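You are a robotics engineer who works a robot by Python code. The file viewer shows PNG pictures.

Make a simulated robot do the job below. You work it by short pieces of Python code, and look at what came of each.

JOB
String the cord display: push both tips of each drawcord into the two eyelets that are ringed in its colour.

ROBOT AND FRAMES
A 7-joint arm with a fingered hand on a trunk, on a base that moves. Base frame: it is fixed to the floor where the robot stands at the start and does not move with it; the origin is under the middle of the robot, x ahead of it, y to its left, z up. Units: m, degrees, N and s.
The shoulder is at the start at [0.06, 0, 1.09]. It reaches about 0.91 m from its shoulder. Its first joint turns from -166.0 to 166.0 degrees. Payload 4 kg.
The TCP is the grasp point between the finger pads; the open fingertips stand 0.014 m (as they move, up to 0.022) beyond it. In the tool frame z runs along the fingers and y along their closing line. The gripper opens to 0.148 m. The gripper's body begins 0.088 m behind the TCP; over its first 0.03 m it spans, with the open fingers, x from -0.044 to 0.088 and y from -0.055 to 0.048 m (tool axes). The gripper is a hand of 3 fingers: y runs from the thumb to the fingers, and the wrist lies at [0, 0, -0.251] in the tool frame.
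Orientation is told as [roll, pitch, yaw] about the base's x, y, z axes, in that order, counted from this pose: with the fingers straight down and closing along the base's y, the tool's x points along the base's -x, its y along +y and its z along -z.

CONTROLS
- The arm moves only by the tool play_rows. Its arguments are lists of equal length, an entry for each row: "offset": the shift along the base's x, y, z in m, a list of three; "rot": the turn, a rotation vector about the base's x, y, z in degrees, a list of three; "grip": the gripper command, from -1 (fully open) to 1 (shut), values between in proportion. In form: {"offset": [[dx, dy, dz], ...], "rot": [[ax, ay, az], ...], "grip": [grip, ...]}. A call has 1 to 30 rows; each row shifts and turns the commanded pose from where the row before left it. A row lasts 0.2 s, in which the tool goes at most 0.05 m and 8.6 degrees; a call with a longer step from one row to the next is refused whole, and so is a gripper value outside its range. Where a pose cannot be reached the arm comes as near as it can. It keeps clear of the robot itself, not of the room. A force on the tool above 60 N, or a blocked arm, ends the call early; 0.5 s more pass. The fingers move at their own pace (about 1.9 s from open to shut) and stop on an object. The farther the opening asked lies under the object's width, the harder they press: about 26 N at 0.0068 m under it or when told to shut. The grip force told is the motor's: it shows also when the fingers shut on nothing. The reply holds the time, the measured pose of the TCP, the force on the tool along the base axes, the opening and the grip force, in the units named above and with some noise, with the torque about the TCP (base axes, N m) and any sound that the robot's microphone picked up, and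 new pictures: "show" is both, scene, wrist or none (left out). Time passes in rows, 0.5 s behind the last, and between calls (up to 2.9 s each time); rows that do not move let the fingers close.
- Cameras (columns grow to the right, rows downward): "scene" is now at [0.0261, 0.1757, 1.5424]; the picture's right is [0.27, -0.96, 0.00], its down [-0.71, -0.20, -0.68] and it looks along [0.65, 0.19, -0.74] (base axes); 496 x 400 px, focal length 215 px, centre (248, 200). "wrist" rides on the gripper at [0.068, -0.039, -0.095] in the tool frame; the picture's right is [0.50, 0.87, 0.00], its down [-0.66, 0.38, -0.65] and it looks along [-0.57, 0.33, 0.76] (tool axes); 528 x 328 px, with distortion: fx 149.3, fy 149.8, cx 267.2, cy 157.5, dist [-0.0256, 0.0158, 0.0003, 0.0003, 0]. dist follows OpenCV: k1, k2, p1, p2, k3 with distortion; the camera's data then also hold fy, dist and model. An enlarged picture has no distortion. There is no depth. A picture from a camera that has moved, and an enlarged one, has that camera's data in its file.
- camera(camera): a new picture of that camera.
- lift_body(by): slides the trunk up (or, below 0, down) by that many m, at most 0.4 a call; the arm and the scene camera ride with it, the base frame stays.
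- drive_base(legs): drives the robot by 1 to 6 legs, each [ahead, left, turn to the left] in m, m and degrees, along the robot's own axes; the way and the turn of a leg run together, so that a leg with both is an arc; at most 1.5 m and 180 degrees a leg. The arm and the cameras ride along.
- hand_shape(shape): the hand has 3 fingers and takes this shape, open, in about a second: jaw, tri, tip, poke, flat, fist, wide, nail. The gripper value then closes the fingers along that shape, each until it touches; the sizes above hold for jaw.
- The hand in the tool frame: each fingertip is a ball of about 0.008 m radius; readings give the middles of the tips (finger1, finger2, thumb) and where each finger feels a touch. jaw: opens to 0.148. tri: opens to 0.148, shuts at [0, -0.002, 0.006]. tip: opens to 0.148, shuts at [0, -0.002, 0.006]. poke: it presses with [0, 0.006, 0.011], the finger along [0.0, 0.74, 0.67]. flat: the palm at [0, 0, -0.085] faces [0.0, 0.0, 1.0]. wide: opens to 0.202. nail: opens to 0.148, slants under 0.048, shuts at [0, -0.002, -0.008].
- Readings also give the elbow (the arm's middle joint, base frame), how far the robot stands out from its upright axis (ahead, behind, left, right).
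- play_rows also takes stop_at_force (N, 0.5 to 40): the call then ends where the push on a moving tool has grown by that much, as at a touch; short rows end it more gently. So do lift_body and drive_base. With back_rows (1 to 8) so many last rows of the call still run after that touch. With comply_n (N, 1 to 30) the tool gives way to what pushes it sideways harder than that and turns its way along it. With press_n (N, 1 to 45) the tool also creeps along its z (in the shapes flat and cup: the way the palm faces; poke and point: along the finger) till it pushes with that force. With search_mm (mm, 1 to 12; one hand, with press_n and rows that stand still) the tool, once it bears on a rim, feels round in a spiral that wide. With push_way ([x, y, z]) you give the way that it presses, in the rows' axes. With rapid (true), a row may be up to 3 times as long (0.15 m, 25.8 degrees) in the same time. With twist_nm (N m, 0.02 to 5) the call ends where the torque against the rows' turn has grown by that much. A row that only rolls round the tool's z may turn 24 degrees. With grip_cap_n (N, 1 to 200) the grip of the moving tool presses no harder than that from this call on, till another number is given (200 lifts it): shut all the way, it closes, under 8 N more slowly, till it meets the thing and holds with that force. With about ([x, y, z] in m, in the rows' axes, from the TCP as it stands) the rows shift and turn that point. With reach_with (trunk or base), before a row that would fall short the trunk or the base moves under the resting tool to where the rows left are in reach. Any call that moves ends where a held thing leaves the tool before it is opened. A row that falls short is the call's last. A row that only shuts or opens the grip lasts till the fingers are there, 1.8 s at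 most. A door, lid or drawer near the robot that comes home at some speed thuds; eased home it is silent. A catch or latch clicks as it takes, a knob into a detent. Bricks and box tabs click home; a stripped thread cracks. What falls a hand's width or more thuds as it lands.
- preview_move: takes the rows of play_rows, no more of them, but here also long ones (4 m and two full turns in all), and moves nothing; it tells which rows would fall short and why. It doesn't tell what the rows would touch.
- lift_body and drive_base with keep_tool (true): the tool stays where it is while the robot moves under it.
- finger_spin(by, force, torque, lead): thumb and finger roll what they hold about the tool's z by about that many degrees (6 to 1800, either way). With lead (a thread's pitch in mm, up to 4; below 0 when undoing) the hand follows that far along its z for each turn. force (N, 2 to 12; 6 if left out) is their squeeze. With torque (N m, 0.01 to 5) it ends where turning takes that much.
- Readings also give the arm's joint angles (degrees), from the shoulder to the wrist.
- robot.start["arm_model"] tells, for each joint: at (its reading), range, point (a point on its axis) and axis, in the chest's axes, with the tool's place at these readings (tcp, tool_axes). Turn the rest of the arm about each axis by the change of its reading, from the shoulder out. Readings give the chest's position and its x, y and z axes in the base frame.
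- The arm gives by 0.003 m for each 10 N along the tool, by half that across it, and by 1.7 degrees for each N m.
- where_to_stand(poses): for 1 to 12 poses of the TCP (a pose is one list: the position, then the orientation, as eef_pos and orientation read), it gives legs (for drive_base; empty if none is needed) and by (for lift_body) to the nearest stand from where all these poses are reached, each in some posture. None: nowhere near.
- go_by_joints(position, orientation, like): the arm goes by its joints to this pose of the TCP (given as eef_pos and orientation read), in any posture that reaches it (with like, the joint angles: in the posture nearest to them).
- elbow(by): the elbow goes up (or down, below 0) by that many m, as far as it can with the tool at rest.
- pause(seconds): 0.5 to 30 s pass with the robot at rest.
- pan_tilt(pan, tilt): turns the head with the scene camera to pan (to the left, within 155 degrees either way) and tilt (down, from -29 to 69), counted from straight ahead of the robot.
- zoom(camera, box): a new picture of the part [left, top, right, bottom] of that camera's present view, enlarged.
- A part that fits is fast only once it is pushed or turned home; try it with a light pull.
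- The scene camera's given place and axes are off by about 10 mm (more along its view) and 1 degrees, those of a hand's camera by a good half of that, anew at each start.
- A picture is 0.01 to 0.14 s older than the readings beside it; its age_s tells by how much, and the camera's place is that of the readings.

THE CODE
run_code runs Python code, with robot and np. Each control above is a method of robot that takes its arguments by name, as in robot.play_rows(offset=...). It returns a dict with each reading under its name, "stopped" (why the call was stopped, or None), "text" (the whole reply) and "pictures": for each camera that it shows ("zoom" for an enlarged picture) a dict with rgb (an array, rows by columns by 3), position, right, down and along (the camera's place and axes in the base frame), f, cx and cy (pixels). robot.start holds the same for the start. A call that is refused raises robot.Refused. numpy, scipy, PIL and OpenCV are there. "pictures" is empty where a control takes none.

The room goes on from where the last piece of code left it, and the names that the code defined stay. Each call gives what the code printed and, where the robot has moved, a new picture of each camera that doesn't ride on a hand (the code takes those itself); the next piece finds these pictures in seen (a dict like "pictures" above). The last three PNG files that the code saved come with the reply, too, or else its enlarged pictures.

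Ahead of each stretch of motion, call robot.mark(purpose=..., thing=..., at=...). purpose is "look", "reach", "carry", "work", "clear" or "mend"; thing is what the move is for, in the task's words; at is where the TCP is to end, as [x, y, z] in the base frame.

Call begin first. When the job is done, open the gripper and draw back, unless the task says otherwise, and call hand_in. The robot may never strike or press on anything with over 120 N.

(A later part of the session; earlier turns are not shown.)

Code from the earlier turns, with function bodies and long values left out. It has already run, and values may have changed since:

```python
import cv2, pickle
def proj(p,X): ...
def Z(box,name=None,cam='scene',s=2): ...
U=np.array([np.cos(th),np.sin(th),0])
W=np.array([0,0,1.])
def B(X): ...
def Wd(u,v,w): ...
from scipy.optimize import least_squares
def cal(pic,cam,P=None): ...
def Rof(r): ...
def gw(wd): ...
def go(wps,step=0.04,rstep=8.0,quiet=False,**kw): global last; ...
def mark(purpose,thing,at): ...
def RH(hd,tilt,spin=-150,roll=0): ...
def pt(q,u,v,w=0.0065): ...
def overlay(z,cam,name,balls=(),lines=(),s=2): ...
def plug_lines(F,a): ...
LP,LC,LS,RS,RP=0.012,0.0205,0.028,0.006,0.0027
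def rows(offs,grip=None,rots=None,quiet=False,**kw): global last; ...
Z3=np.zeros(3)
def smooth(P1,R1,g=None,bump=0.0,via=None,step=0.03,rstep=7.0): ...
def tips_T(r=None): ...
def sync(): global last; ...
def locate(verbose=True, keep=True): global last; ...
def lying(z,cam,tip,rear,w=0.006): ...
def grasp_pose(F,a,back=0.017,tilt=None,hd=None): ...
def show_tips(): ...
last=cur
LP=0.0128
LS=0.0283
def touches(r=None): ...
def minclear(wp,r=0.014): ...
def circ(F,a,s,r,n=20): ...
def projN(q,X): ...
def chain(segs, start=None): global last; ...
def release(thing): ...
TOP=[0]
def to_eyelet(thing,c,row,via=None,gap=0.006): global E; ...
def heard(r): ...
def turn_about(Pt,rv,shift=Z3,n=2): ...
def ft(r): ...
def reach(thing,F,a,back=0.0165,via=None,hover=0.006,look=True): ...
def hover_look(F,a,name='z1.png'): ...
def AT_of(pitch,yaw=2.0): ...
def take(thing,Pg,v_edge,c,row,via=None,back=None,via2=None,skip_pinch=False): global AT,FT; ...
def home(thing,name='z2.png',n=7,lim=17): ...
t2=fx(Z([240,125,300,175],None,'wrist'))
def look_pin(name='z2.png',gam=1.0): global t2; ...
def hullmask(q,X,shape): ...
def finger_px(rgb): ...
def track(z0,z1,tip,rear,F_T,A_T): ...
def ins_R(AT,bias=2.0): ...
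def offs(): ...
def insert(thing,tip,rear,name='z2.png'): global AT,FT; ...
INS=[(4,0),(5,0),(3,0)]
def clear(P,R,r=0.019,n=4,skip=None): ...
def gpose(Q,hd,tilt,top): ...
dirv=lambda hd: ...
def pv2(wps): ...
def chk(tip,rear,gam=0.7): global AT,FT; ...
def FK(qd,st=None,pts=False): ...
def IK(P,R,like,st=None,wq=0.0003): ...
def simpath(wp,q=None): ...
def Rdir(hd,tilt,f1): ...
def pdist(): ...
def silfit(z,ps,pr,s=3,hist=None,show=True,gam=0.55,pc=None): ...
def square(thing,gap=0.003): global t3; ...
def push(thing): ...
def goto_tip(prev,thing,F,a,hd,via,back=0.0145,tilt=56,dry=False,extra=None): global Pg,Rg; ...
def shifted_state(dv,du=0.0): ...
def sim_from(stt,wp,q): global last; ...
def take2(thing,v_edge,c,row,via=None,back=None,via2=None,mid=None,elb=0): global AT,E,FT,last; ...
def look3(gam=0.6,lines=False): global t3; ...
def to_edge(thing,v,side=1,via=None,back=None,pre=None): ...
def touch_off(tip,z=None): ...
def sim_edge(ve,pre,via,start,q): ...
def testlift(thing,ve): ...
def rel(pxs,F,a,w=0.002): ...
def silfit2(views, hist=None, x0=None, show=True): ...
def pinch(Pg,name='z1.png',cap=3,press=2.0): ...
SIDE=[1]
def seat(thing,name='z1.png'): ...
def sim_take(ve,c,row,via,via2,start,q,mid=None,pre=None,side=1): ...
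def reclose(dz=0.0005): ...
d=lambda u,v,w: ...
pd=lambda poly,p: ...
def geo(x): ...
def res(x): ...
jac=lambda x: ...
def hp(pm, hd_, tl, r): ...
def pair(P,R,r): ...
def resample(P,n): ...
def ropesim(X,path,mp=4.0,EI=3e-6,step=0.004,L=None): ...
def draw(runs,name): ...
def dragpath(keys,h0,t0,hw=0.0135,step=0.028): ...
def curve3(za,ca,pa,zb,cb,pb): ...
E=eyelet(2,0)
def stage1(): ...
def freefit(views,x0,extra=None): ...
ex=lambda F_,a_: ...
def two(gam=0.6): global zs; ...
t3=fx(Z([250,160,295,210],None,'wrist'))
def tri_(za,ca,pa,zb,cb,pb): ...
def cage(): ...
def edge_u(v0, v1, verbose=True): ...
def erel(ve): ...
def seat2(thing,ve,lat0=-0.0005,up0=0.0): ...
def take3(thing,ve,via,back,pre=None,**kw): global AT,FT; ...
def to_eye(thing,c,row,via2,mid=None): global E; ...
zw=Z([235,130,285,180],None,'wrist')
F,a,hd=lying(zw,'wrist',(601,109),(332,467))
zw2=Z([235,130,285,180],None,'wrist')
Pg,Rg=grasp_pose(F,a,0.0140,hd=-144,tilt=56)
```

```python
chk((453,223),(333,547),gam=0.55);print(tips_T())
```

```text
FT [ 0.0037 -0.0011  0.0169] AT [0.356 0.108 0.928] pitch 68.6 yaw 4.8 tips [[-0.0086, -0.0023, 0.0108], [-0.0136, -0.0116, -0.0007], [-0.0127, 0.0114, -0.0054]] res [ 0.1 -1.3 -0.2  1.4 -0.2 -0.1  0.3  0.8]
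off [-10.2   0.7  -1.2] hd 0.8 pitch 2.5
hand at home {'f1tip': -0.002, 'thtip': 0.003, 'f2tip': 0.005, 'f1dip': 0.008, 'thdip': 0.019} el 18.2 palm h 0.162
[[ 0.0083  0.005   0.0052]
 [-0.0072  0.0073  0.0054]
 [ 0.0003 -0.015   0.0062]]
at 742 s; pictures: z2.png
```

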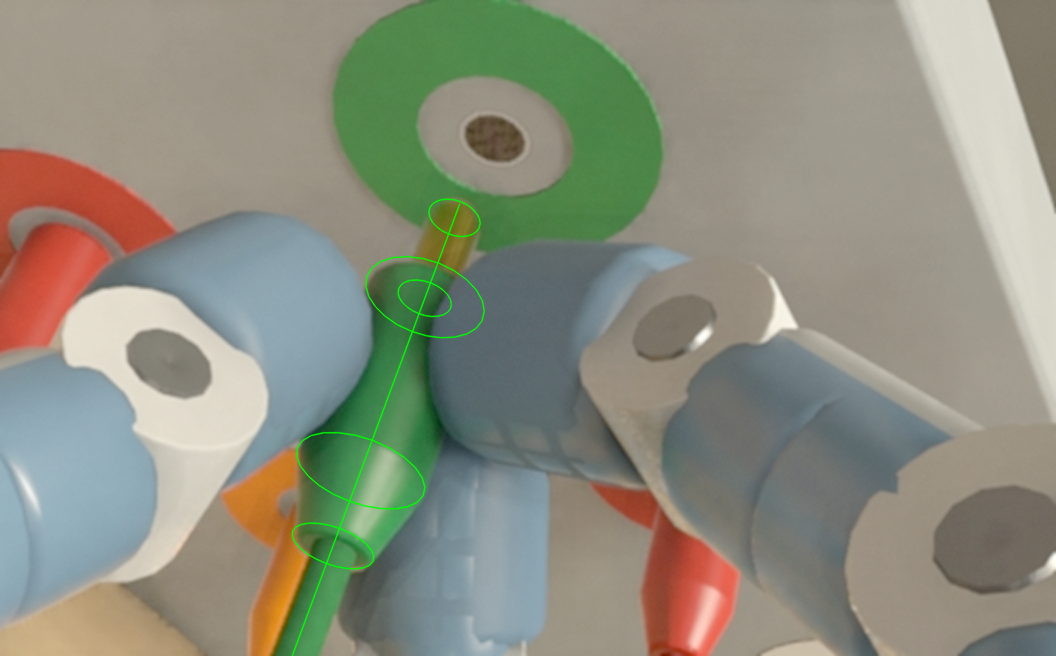

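```python
ok=insert('second green drawcord tip',(453,223),(333,547));print(ok);cage()
```

```text
FT [ 0.0037 -0.0011  0.0169] AT [0.356 0.108 0.928] pitch 68.6 yaw 4.8 tips [[-0.0086, -0.0023, 0.0108], [-0.0136, -0.0116, -0.0007], [-0.0127, 0.0114, -0.0054]] res [ 0.1 -1.3 -0.2  1.4 -0.2 -0.1  0.3  0.8]
off [-10.2   0.7  -1.2] hd 0.8 pitch 2.5
tracked [[453, 223], [333, 547]]
off [-4.3  0.4  3.1] hd 0.6 pitch 2.5
stage1 (array([-5.1,  0.1,  2.2]), array([ 0.05, -0.05,  0.03])) False off [ 7.  -1.4 -1.3] hd 0.6 pitch 2.4
home (array([-12.2,   2.3,   2.8]), array([-0.01, -0.01,  0.08])) ['heard: snap'] False gf 16.0
pull 3.7 [] None
virtual depth 0.0147
True
cage centre [ 0.7 -3.5] r 11.5 margins f1f2,f2th,thf1 [8.8, 3.9, 4.0]
at 748 s; pictures: scene, z1.png, z2.png
```

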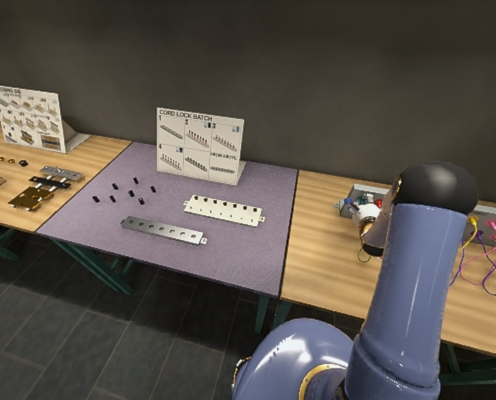

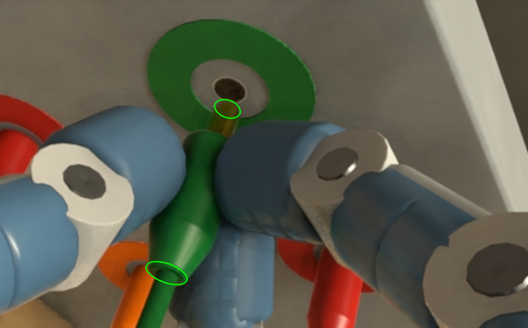

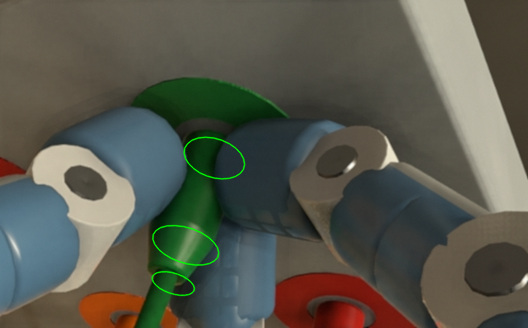

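```python
INS.append((0,1))
hd=-122;a=dirv(hd);F=Wd(-0.304,-0.009,0.006)-(LP-RP)*a;Pg,Rg=grasp_pose(F,a,0.0142,hd=hd,tilt=56)
P0=np.array(last['eef_pos']);st=(P0-U*0.04+W*0.014,Rof(last))
wp=chain([(Wd(-0.17,0.19,0.16),RH(-45,58),None,dict(via=Wd(-0.13,0.245,0.17),step=0.04,rstep=8)),(Pg+W*0.03-a*0.008,Rg,gw(0.022),dict(via=Wd(-0.25,0.08,0.14),step=0.04,rstep=8))],start=st)
qs=simpath([(st[0],None)]+wp);t_=pv2([(st[0],None,None)]+wp+[(Pg-W*0.003,None,None)]);print(len(wp),t_,qs[-1],qs[:,5].max(),sorted(minclear(wp,0.019),key=lambda x:x[1])[:2])
for ve in (0.10,0.20):
    sim_take(ve,2,1,Wd(-0.2,0.07,0.21),Wd(-0.11,0.13,0.22),(Pg,Rg),qs[-1],side=-1)
if t_.startswith('every'):
    go(release('second green drawcord tip'),quiet=True);mark('reach','second white drawcord tip',Pg);TOP[0]=0
    r=go(wp,rstep=8.5);sync()
    zw=Z([215,110,305,200],None,'wrist');overlay(zw,'wrist','z1.png',lines=plug_lines(F,a),s=2);z_=Z([330,185,480,325],'z3.png')
```

```text
16 every row is in reach [  4.  55. -18.  98. 131. -57.  23.] -39.0 [('thtip-01', 0.027), ('f1tip', 0.076)]
0.1 13 14 edge [-16.  49. -28.  92. 100. -37.  61.] end [ -2.  59. -41. 113. -29. -77.  99.] max j6 -34.0 lim [142.  59. 106.  21.  34.  38.  69.] [('thtip', 0.019), ('thtip', 0.025), ('thdip-11', 0.025)] {'f2tip': -0.001, 'thtip': -0.0, 'f2dip': 0.009, 'f1tip': 0.01, 'thdip': 0.01, 'palm': 0.019, 'f2pip': 0.024}
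0.2 15 14 edge [-24.  48. -23.  91. 107. -48.  59.] end [ -2.  59. -42. 113. -29. -77.  99.] max j6 -40.0 lim [135.  59. 105.  19.  34.  38.  70.] [('thtip', 0.019), ('thtip', 0.022), ('thtip', 0.025)] {'f2tip': -0.001, 'thtip': -0.0, 'f2pip-01': 0.008, 'f2dip': 0.009, 'f1tip': 0.01, 'thdip': 0.01, 'palm': 0.019}
t 753.6 B [-0.2872  0.0164  0.0488] ori [ 36.6  46.1 134.8] F [0.3, 1.4, -0.5] T [-0.07, 0.0, -0.01] w 0.0213 gf 0.1 stop None
    fingertips: [[0.0153, 0.0094, 0.0055], [-0.0158, 0.0095, 0.0069], [-0.0005, -0.0194, 0.0061]]
    joint angles: [4.6, 55.6, -17.5, 98.3, 130.6, -56.7, 23.2]
    joints allow a turn about the tool's z of: [170.0, -200.0]
at 754 s; pictures: scene, z1.png, z3.png
```

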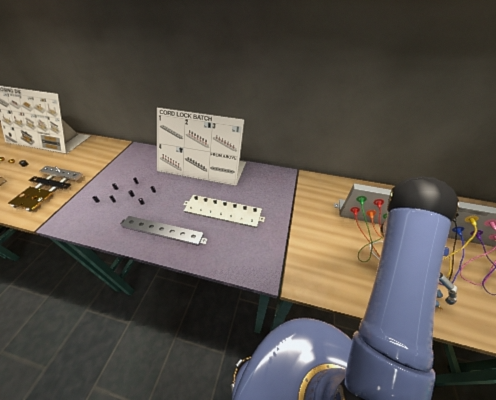

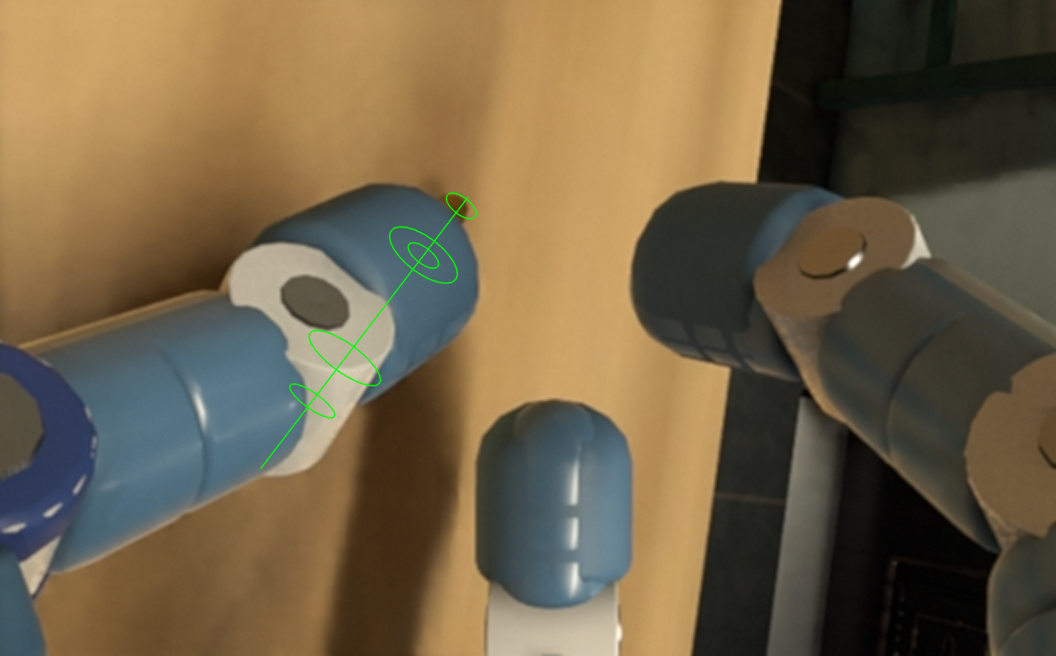

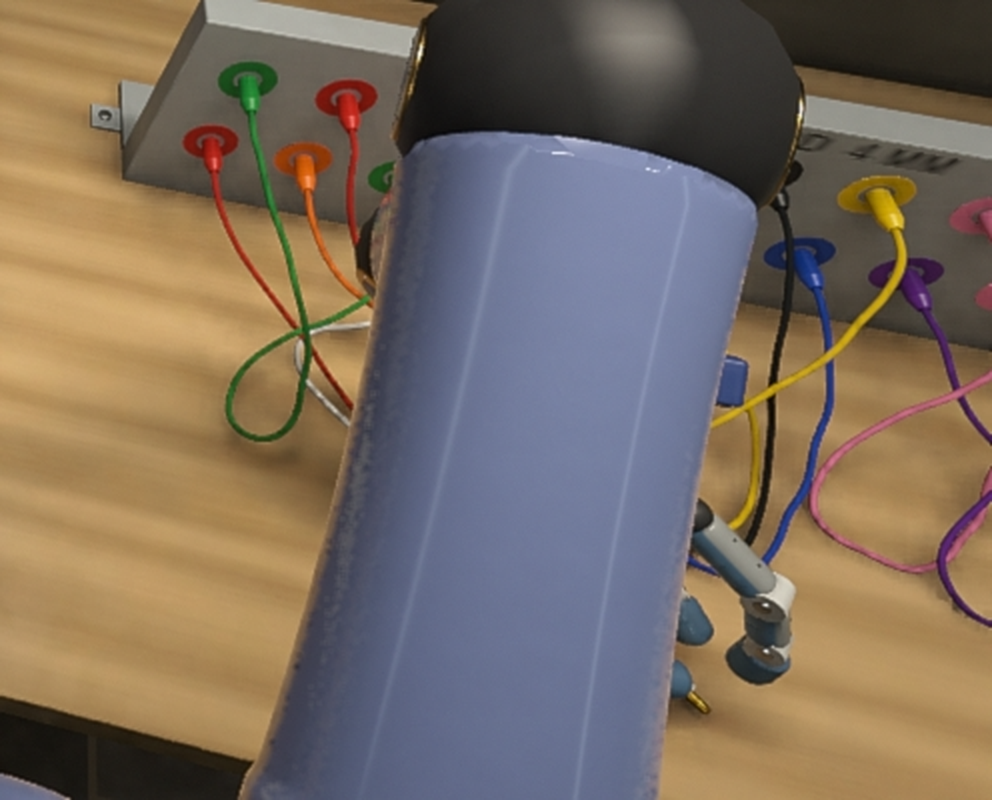

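```python
r=go(chain([(Pg+W*0.008,Rg,None,dict(step=0.012,via=Pg+W*0.025))]));sync();show_tips()
zw=Z([235,130,285,180],None,'wrist');zz=zw.copy();zz['rgb']=(255*(zw['rgb']/255.)**0.8).astype(np.uint8);overlay(zz,'wrist','z1.png',lines=plug_lines(F,a),s=2);
```

```text
t 754.3 B [-0.2916  0.0134  0.0267] ori [ 36.6  46.2 134.9] F [0.8, 0.0, 0.0] T [0.0, 0.0, -0.02] w 0.0213 gf 0.0 stop None
    fingertips: [[0.0153, 0.0094, 0.0055], [-0.0158, 0.0095, 0.0069], [-0.0005, -0.0194, 0.0061]]
    touch: [-, -, [-0.0073, -0.017, 0.008]]
    joint angles: [4.4, 58.7, -18.5, 97.7, 130.6, -54.4, 24.5]
    joints allow a turn about the tool's z of: [170.0, -210.0]
   tips [[-0.2985, 0.0009, 0.0373], [-0.3045, 0.0208, 0.0141], [-0.276, 0.0046, 0.0137]]
at 754 s; pictures: scene, z1.png
```

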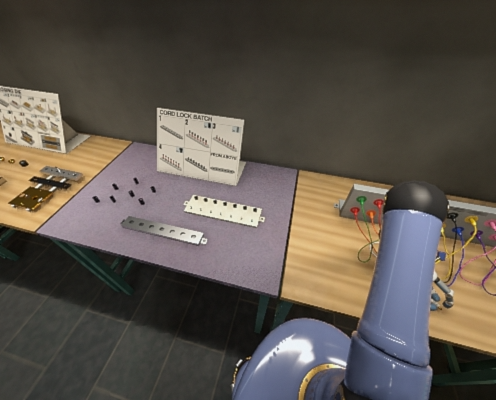

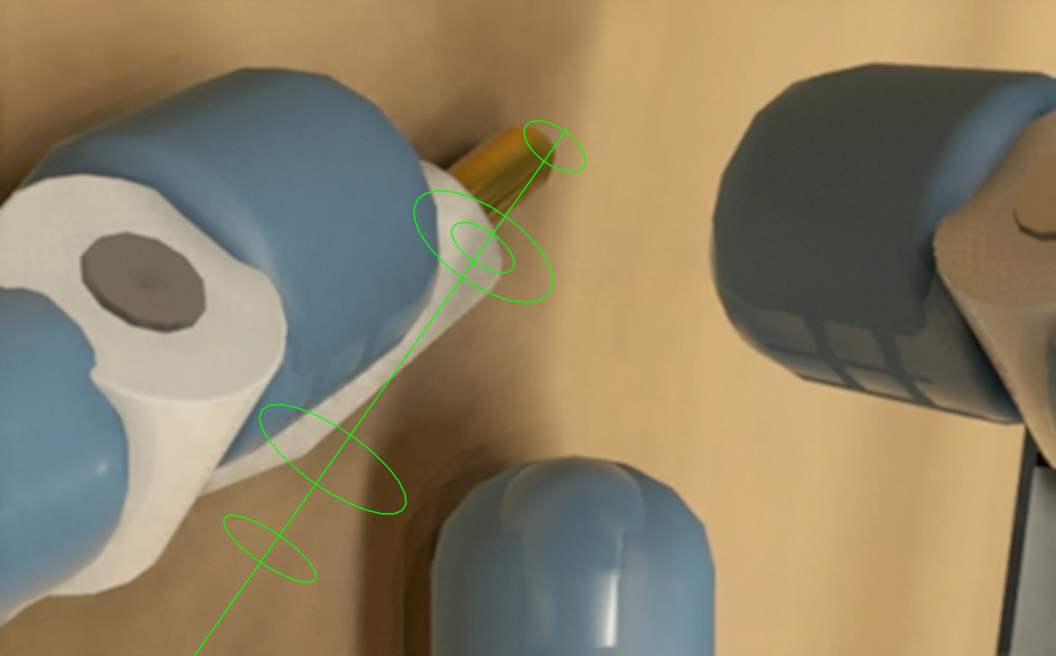

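```python
q=cal(zw,'wrist');X_=pt(q,522,156,0.006)
def rs(x):
    a_=dirv(x[2]*1000);F_=Wd(x[0],x[1],0.006);c0,c1,c2=circ(F_,a_,0,0.0059,60),circ(F_,a_,-LC,0.0059,60),circ(F_,a_,-LS,0.0035,60);h=cv2.convexHull(projN(q,np.vstack([c0,c1,c2])).astype(np.float32))
    return [pd(h,np.array(p)/2) for p in [(497,277),(400,365),(305,451),(210,494),(430,162),(470,188),(500,245)]]+list(proj(q,F_+(LP-RP)*a_)-np.array([522,156])/2)
s=least_squares(rs,[B(X_)[0]+0.007,B(X_)[1]+0.007,-0.136],jac=lambda x:np.array([(np.array(rs(x+d_))-np.array(rs(x-d_)))/(2*d_.sum()) for d_ in np.diag([5e-5,5e-5,2e-4])]).T,x_scale=0.001)
hd=s.x[2]*1000;a=dirv(hd);F=Wd(s.x[0],s.x[1],0.006);print(B(F),hd,s.fun.round(1));overlay(zz,'wrist','z2.png',lines=plug_lines(F,a),s=2)
Pg,Rg=grasp_pose(F,a,0.0142,hd=hd+3,tilt=56);print(B(Pg)-B(last['eef_pos']))
wp=smooth(Pg+W*0.007,Rg,via=(Pg+W*0.007+np.array(last['eef_pos']))/2+W*0.003,rstep=6);print(pv2(wp+[(Pg-W*0.003,None,None)]),simpath(wp)[-1])
qs=sim_take(0.115,2,1,Wd(-0.2,0.07,0.21),Wd(-0.11,0.13,0.22),(Pg,Rg),simpath(wp)[-1],side=-1)
```

```text
[-0.29393643 -0.00111272  0.006     ] -135.73179561181712 [ 0.5  0.7 -0.1 -0.4  0.5 -1.  -0.2  0.1 -0.6]
[ 0.00707884 -0.00361438 -0.00633381]
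every row is in reach [  9.  63. -16.  86. 139. -65.  21.]
0.115 13 14 edge [-17.  49. -27.  92. 101. -39.  61.] end [ -2.  59. -42. 113. -29. -77.  99.] max j6 -34.0 lim [141.  56. 105.  21.  25.  38.  69.] [('thtip', 0.019), ('thtip', 0.025), ('thdip-11', 0.025)] {'f2tip': -0.001, 'thtip': -0.0, 'f2dip': 0.009, 'f1tip': 0.01, 'thdip': 0.01, 'f2pip-11': 0.016, 'palm': 0.019}
at 754 s; pictures: scene, z2.png
```

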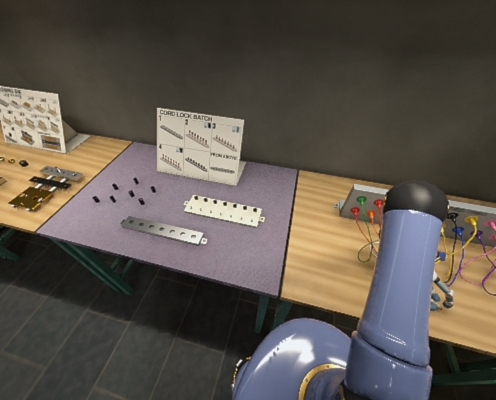

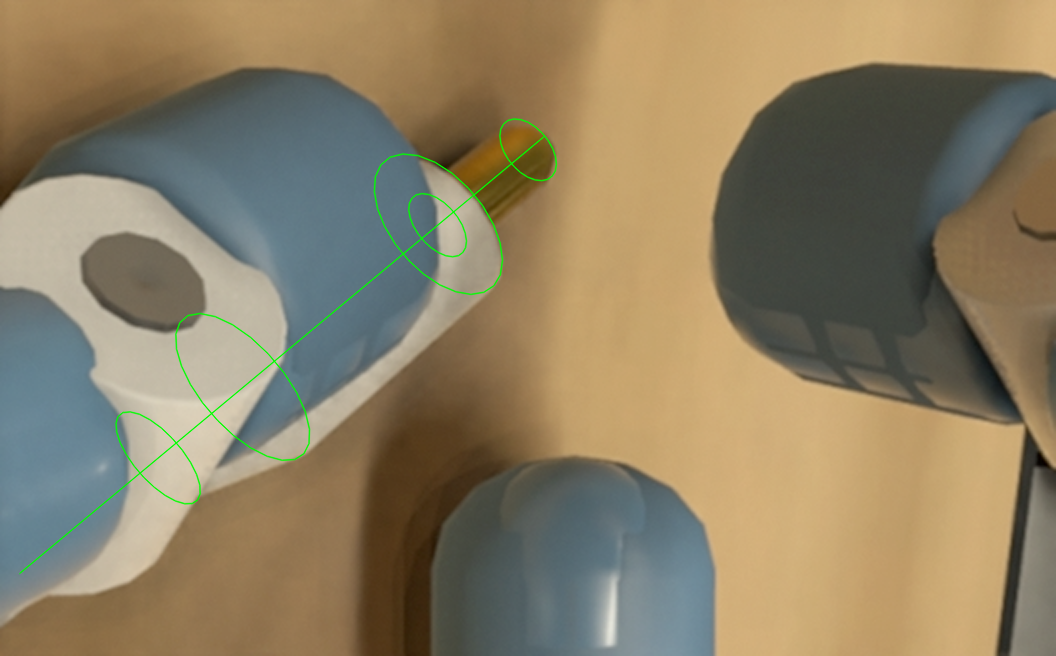

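```python
r=go(wp,quiet=True);sync();show_tips();print(touches())
zw=Z([235,130,285,180],None,'wrist');zz=zw.copy();zz['rgb']=(255*(zw['rgb']/255.)**0.9).astype(np.uint8);overlay(zz,'wrist','z2.png',lines=plug_lines(F,a),s=2);
```

```text
tips [[-0.2935, -0.0018, 0.0373], [-0.2954, 0.0192, 0.0144], [-0.2705, -0.002, 0.0138]]
[None, None, None]
at 755 s; pictures: scene, z2.png
```

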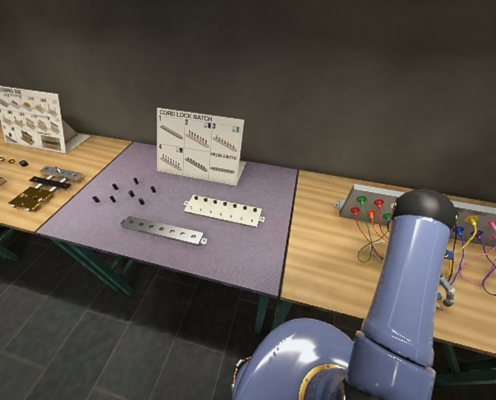

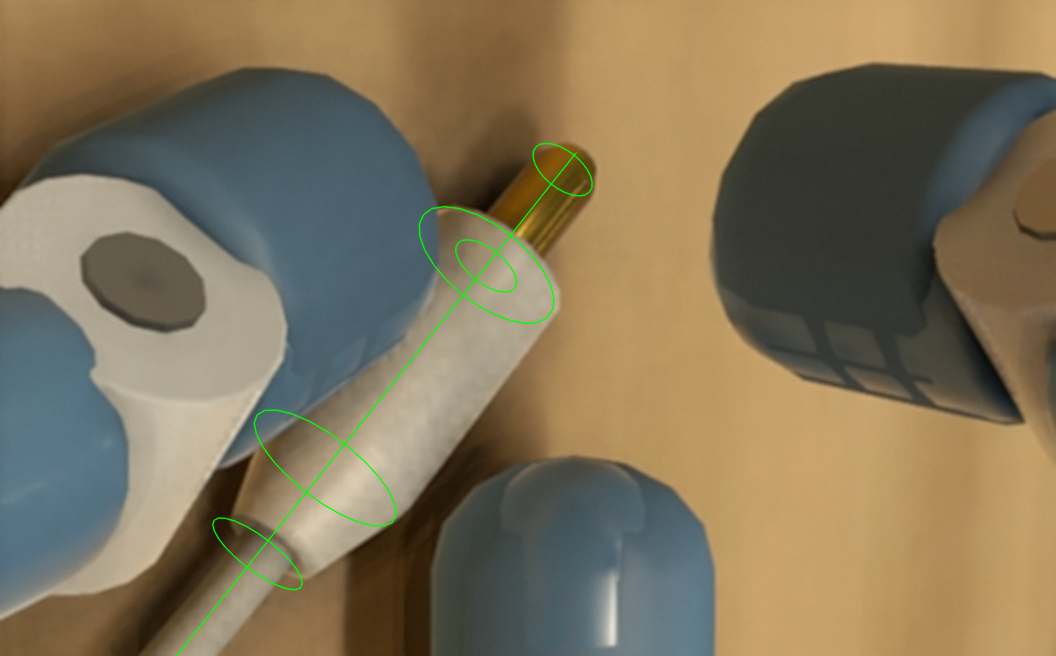

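```python
Pg=Pg-a*0.0006
print(pinch(Pg,press=2.4));print(touches(),tips_T())
```

```text
t 2.0 f0 -0.7 pinch dist 0.0231 h 0.0096 [True, True] top touch False gf 3.1 w 0.0083 Fz -0.2 None
   tips [[-0.2863, 0.0042, 0.0221], [-0.2923, 0.0155, 0.0106], [-0.2746, 0.0006, 0.0102]]
True
[None, array([-0.0104,  0.0004,  0.0069]), array([-0.0056, -0.0083,  0.0074])] [[ 0.0055  0.003   0.0034]
 [-0.0108  0.0074  0.0064]
 [ 0.     -0.013   0.0058]]
at 758 s; pictures: scene, z1.png
```

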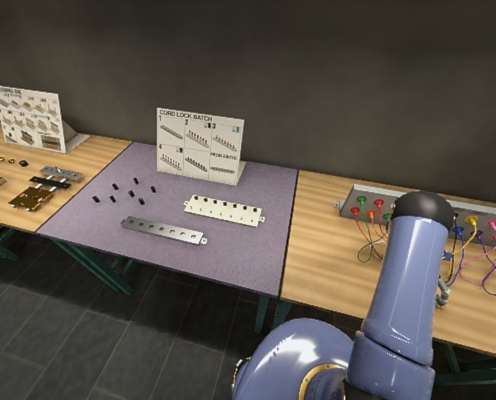

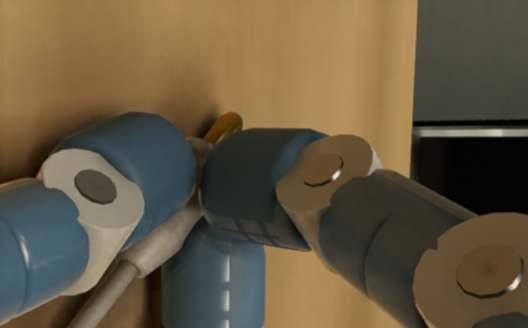

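```python
reclose(0.0013);print(touches(),tips_T())
```

```text
f0 1.3 0.0237 w 0.0121 gf 3.1 Fz -0.4 [False, True, True]
   tips [[-0.2891, 0.0023, 0.0216], [-0.2938, 0.016, 0.0105], [-0.2759, 0.0004, 0.0094]]
[None, array([-0.0088,  0.002 ,  0.0058]), array([-0.0039, -0.0082,  0.0059])] [[ 0.0071  0.0042  0.0043]
 [-0.0105  0.0086  0.0049]
 [ 0.0003 -0.0125  0.005 ]]
at 760 s; pictures: scene, z1.png
```

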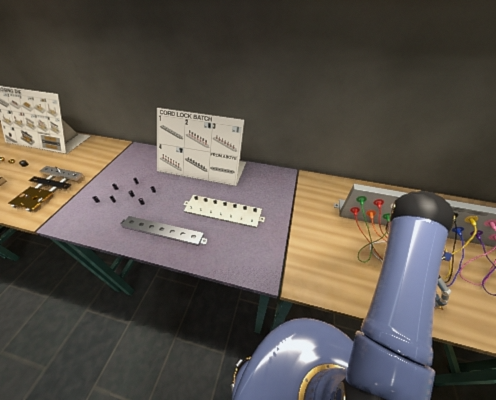

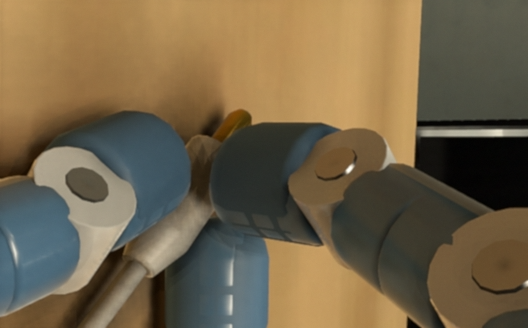

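```python
SIDE[0]=-1;print(take3('second white drawcord tip',0.115,Wd(-0.19,0.08,0.20),-a*0.006,lat0=-0.001,up0=-0.0001))
```

```text
at edge 763.0 [-16.9, 48.0, -26.8, 92.0, 101.0, -39.3, 60.9] None
hover lat,up,eu [-0.0019  0.0164  0.002 ] 0.0238
touch [0.0001 0.0088 0.0012] F 0.0
pressed [-0.0011  0.002  -0.0006] F [-1.6, -0.7, 2.1] None [[0.0101, 0.0054, 0.0051], [-0.0135, 0.0087, 0.0074], [0.0, -0.0151, 0.0066]]
closed [True, True, True] 2.9 [-1.6, -0.8, 1.0] None [[0.01, 0.0053, 0.0051], [-0.0119, 0.008, 0.0061], [0.0, -0.012, 0.0048]]
cage centre [-1.7  0.5] r 12.6 margins f1f2,f2th,thf1 [6.2, 4.9, 7.7]
True
at 766 s; pictures: scene, z1.png
```

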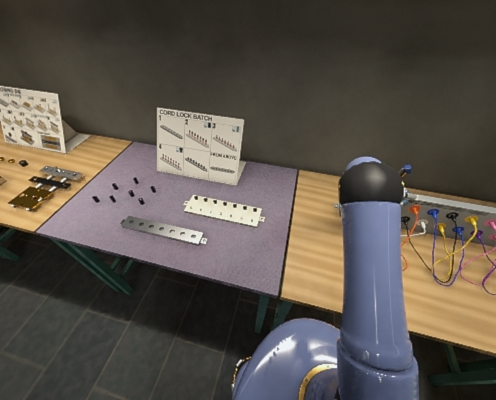

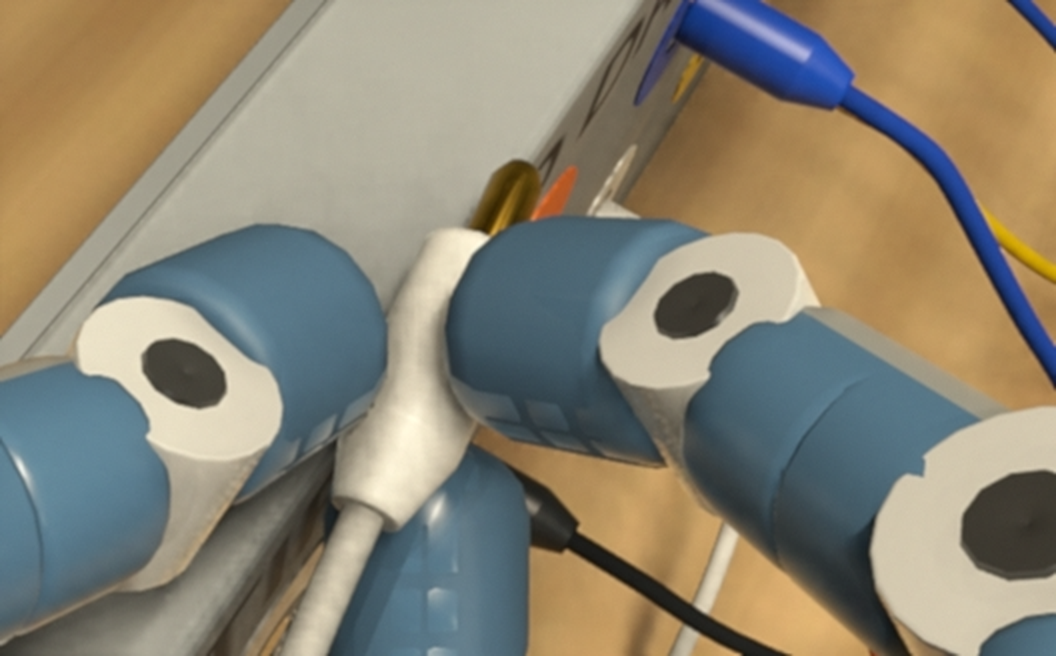

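```python
AT=AT_of(68,2);FT=np.array([0.003,0.002,0.0215])
to_eye('second white drawcord tip',2,1,Wd(-0.10,0.125,0.21))
```

```text
every row is in reach [ -1.  53. -38. 115. -31. -68.  96.] -35.0 [('thtip', 0.017), ('thtip', 0.023)]
at eyelet 770.3 None 5.7
cage centre [-1.2  0.2] r 12.3 margins f1f2,f2th,thf1 [6.2, 4.7, 7.4]
at 770 s; pictures: scene, z2.png
```

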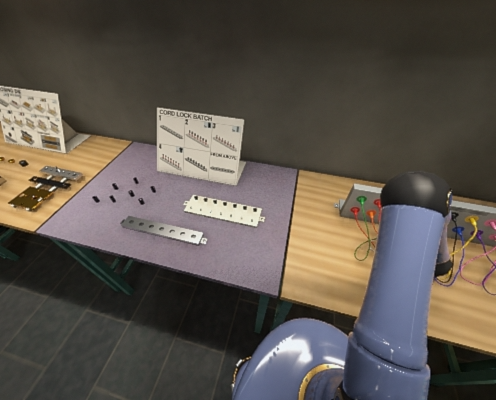

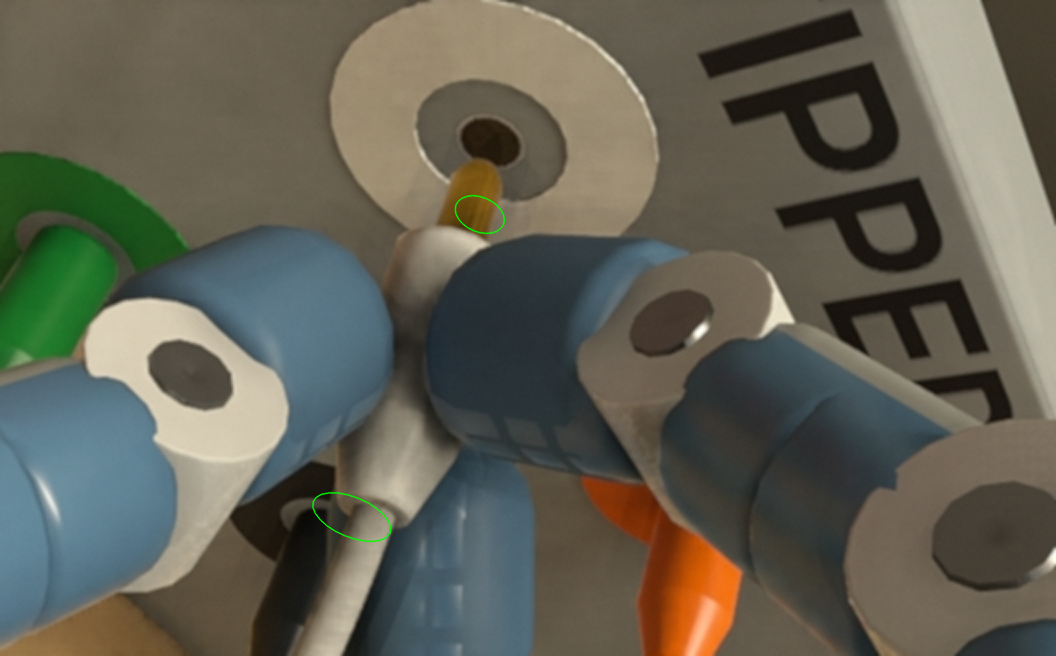

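```python
chk((476,184),(374,514),gam=0.8);print(tips_T())
```

```text
FT [0.0057 0.0008 0.0219] AT [0.42  0.045 0.907] pitch 66.9 yaw 9.8 tips [[-0.0135, 0.001, 0.0121], [-0.0207, -0.0109, -0.0038], [-0.0171, 0.0114, -0.0041]] res [-0.   0.3 -0.6  0.3 -0.  -0.3  1.2  1.1]
off [-5.6  1.3  1.3] hd 8.0 pitch 3.9
hand at home {'f1tip': 0.004, 'thtip': 0.008, 'f1dip': 0.012, 'f2tip': 0.012, 'thpip-11': 0.016} el 19.4 palm h 0.164
[[ 0.0101  0.0049  0.0048]
 [-0.0108  0.0078  0.0064]
 [ 0.0002 -0.012   0.0062]]
at 770 s; pictures: z2.png
```

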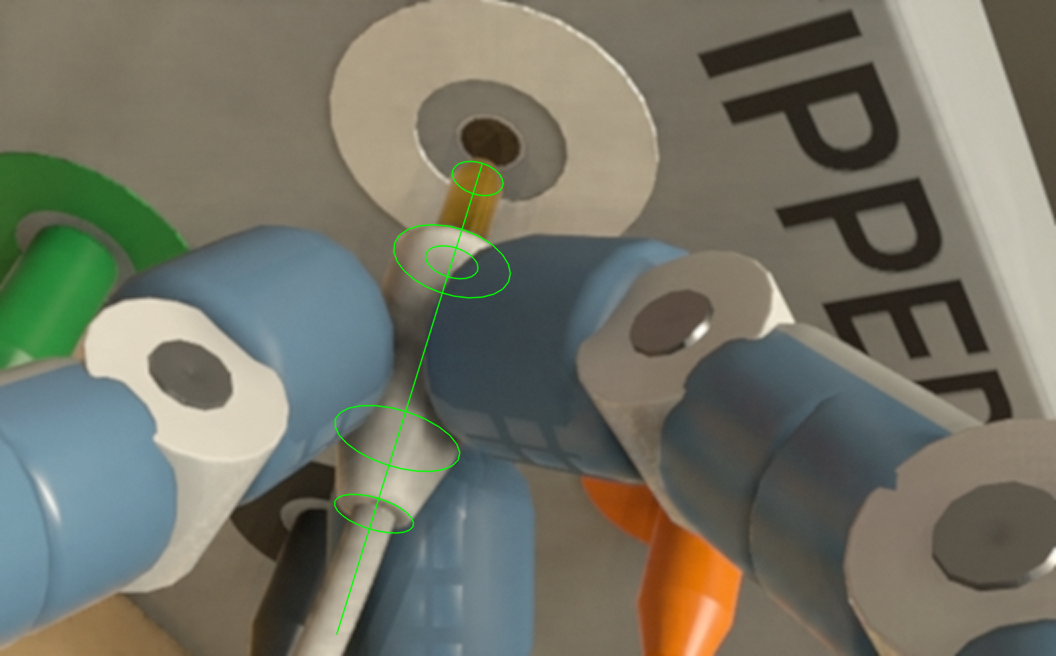

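```python
look3(gam=0.9,lines=False)
```

```text
at 770 s; pictures: z2.png
```

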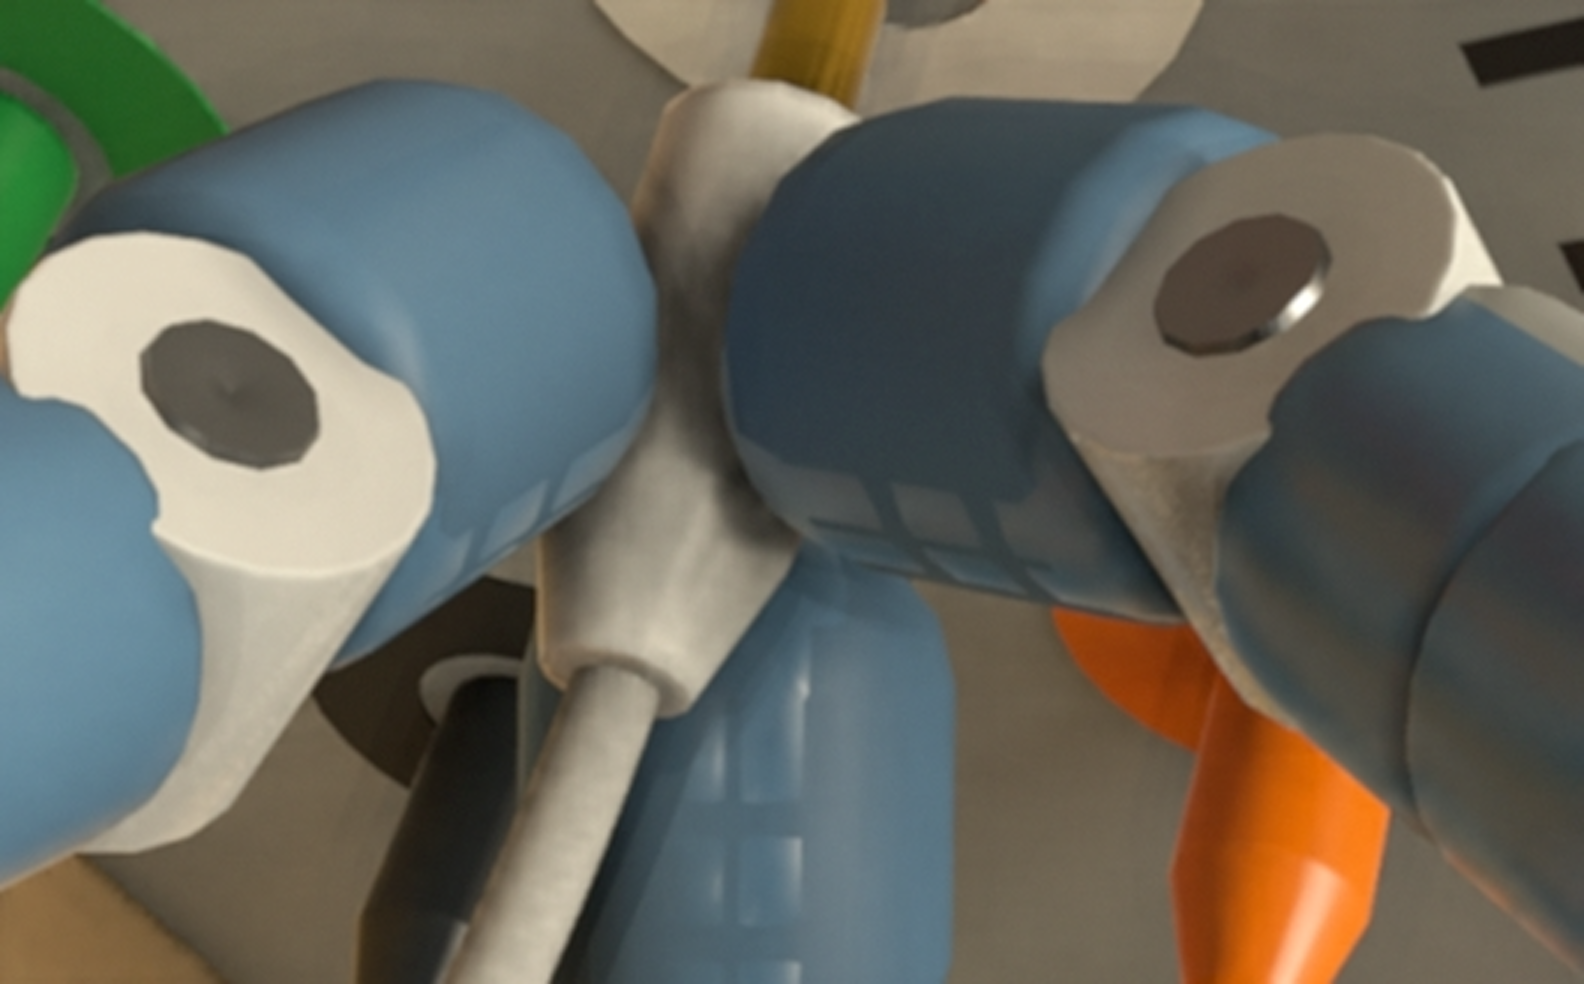

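```python
Fs,As=silfit2([(t3,'wrist',3,[(665,108),(648,165),(690,88),(750,80),(810,93),(850,116),(538,555),(538,610),(540,655),(795,555),(750,622),(700,692)],[(545,662),(575,650),(620,654),(665,675),(690,700),(680,716),(560,685)],[],0.00015)])
print(Fs+LP*As,FT+LP*AT)
X_=np.array(last['eef_pos'])+Rof(last)@(Fs-LS*As);print(proj(cal(t2,'wrist'),X_)*2,proj(cal(t2,'wrist'),X_+Rof(last)@As*(LS+LP-RP))*2)
```

```text
FT [0.0054 0.001  0.0224] pitch,yaw [66.6 10.1] sd [0.19 0.12 0.25 0.48 0.44 0.33] tips back [-0.0137, -0.0211, -0.0174] res [-0.2  0.7 -0.   0.2  0.3  1.2  0.4  0.3  0.8  0.1  1.2  1.6  2.1  1.
  0.1  0.7  1.   1.1  2.   1.  -1.7  0.7  0.   0.1 -0.1  0.9]
[0.01086481 0.00151199 0.03398726] [0.01106714 0.0013876  0.03352864]
[373.64688598 513.62364265] [475.85540515 183.73037067]
at 770 s; pictures: z2.png
```

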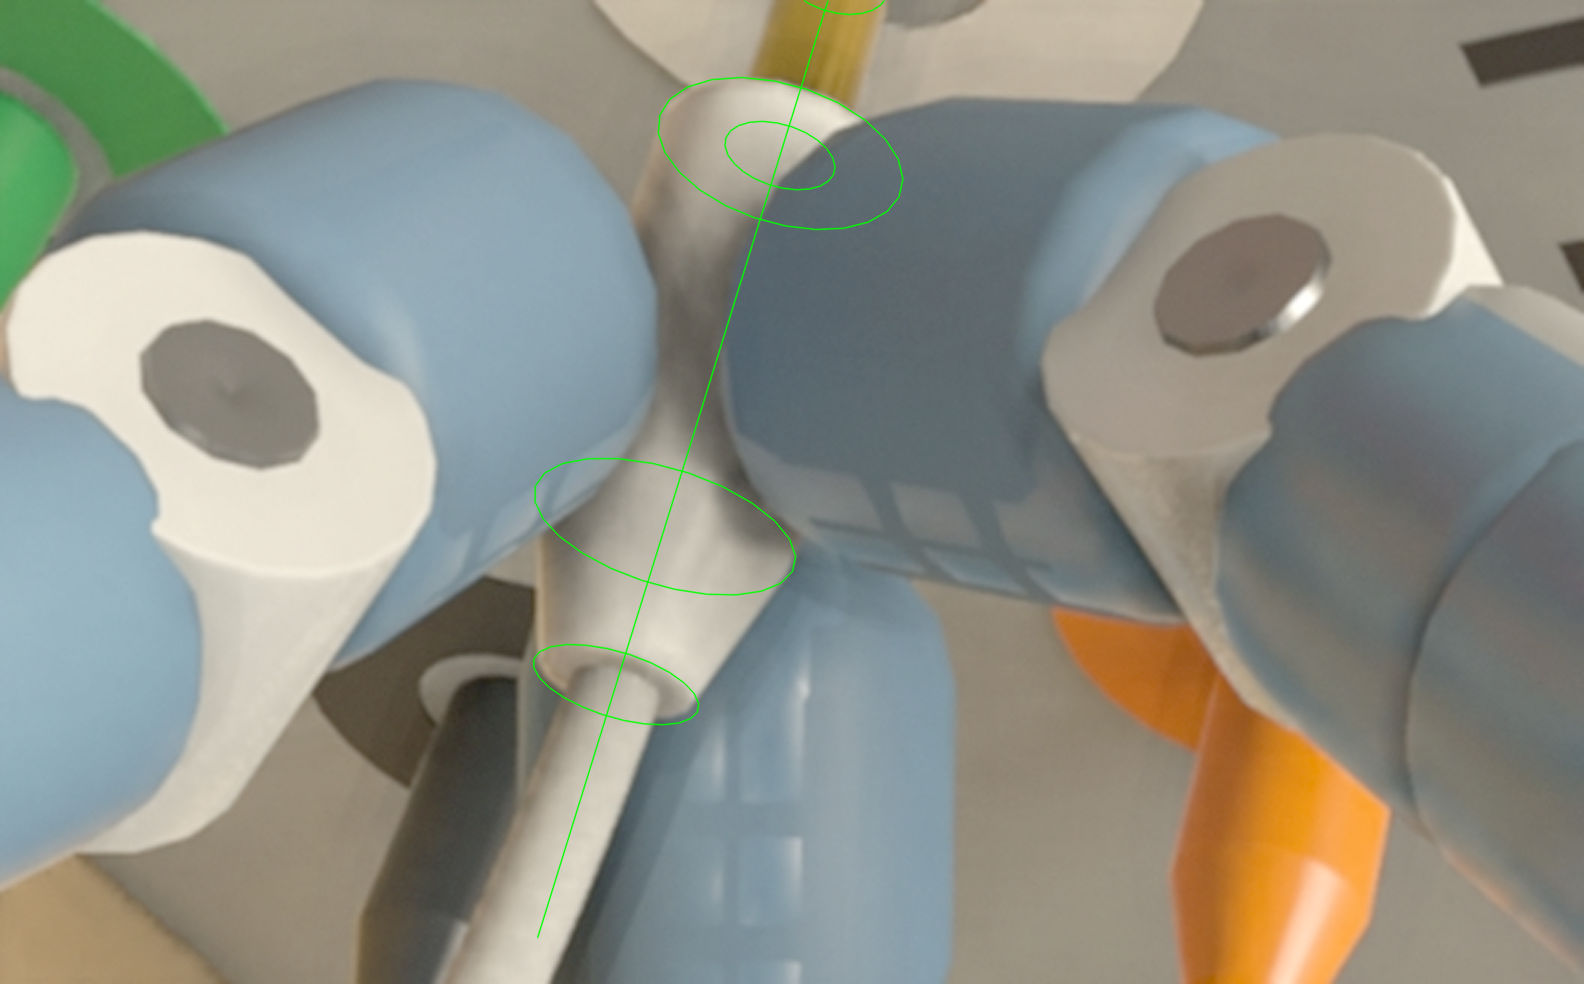

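```python
ok=insert('second white drawcord tip',(476,184),(374,514));print(ok);cage()
```

```text
FT [0.0057 0.0008 0.0219] AT [0.42  0.045 0.907] pitch 66.9 yaw 9.8 tips [[-0.0135, 0.001, 0.0121], [-0.0207, -0.0109, -0.0038], [-0.0171, 0.0114, -0.0041]] res [-0.   0.3 -0.6  0.3 -0.  -0.3  1.2  1.1]
off [-5.6  1.3  1.3] hd 8.0 pitch 3.9
tracked [[476, 182], [374, 514]]
off [-2.5  0.3  0. ] hd 0.7 pitch 3.2
stage1 (array([-2.5,  0.8, -0.1]), array([-0.01,  0.02,  0.  ])) False off [7.6 0.9 0.2] hd 0.7 pitch 3.2
home (array([-10.6,   1.6,   4.9]), array([-0.03, -0.07,  0.02])) ['heard: snap'] False gf 16.0
pull 1.3 [] None
virtual depth 0.0144
True
cage centre [-2.   0.1] r 11.4 margins f1f2,f2th,thf1 [6.0, 4.0, 7.0]
at 776 s; pictures: scene, z1.png, z2.png
```

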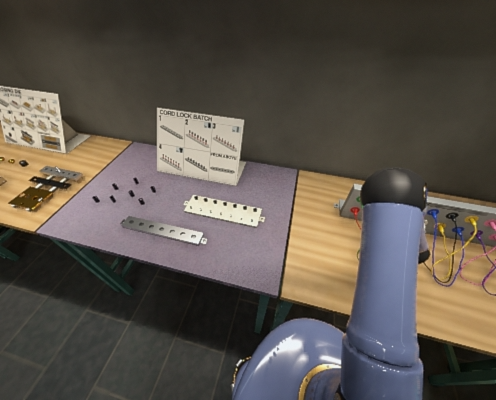

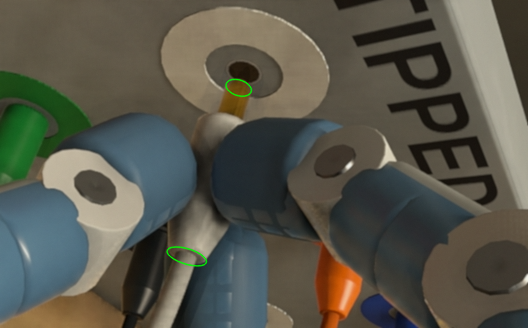

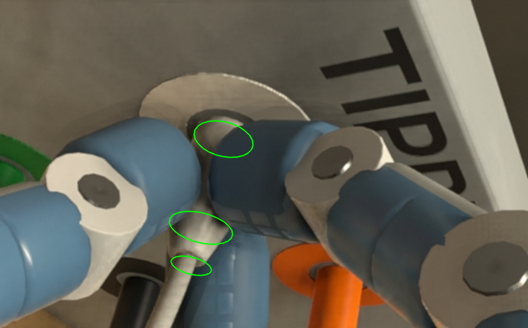

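```python
mark('work','second white drawcord tip',np.array(last['eef_pos'])-U*0.0014)
r=rows([-U*0.0007,-U*0.0007,Z3,Z3],quiet=True);print(round(float(np.array(r['mean force'])@U),1),heard(r),r['stopped'])
fx=locate(keep=False,verbose=False);z=fx(Z([235,115,315,185],None,'wrist'));overlay(z,'wrist','z2.png',lines=plug_lines(E,U)[:3],s=2);
```

```text
4.2 [] None
at 777 s; pictures: scene, z2.png
```

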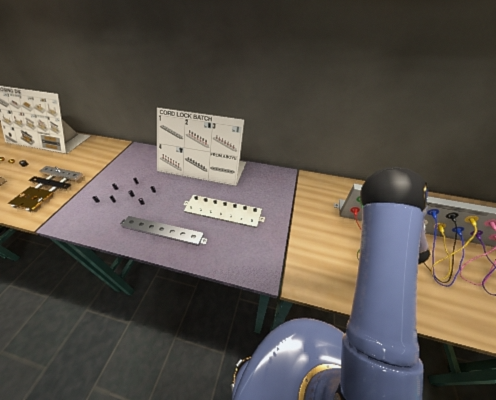

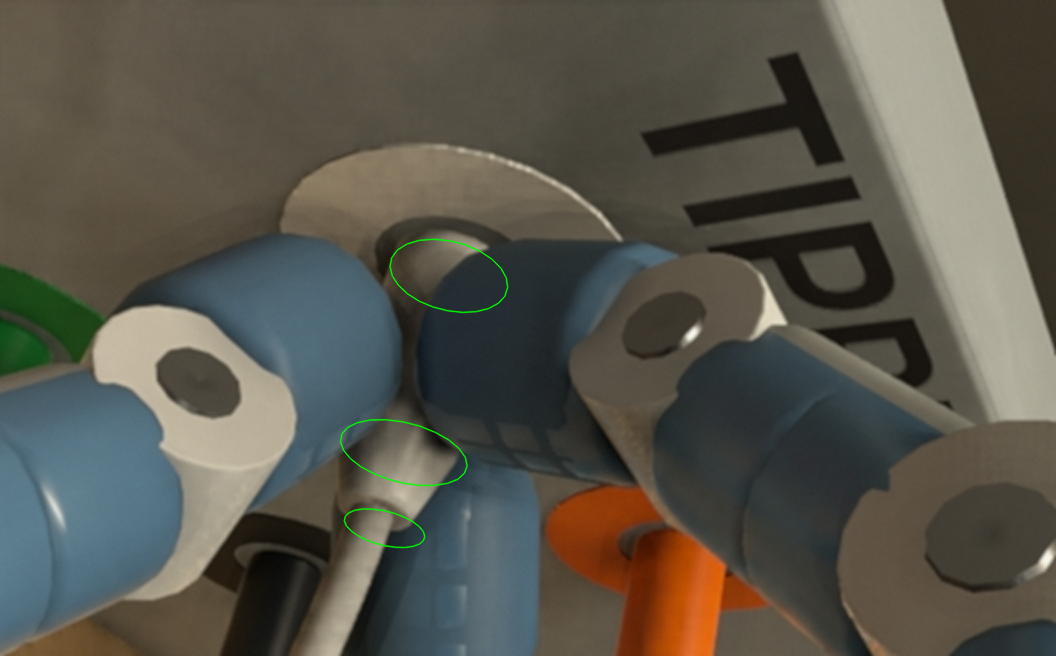

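```python
INS.append((2,1));P0=np.array(last['eef_pos']);st=(P0-U*0.04+W*0.014,Rof(last))
Pf,Rf=Wd(-0.21,0.02,0.25),RH(0,60)
wp=chain([(Wd(-0.125,0.115,0.19),RH(-5,64),None,dict(step=0.035)),(Pf,Rf,-1.0,dict(via=Wd(-0.18,0.09,0.23),step=0.035))],start=st)
t_=pv2([(st[0],None,None)]+wp);qs=simpath([(st[0],None)]+wp);print(t_,qs[-1],qs[:,5].max())
if t_.startswith('every'):
    rel_=release('second white drawcord tip');mark('clear','second white drawcord tip',Pf);r=go(rel_+wp,rstep=8.5)
    zf=Z([0,0,528,328],'z1.png','wrist');z_=Z([330,165,496,300],'z3.png');print(heard(r))
```

```text
every row is in reach [ 11.  30. -56. 120. -79. -70. 112.] -60.0
t 780.4 B [-0.2093  0.0177  0.2549] ori [  40.7   48.8 -100.7] F [0.7, 0.2, 0.1] T [0.02, -0.01, 0.01] w 0.1464 gf 0.1 stop None
    fingertips: [[0.0705, 0.0402, 0.006], [-0.0711, 0.0403, 0.0053], [0.0007, -0.0823, 0.0058]]
    joint angles: [10.4, 29.7, -57.1, 119.6, -78.7, -69.6, 113.3]
    joints allow a turn about the tool's z of: [60.0, -300.0]
[]
at 780 s; pictures: scene, z1.png, z3.png
```

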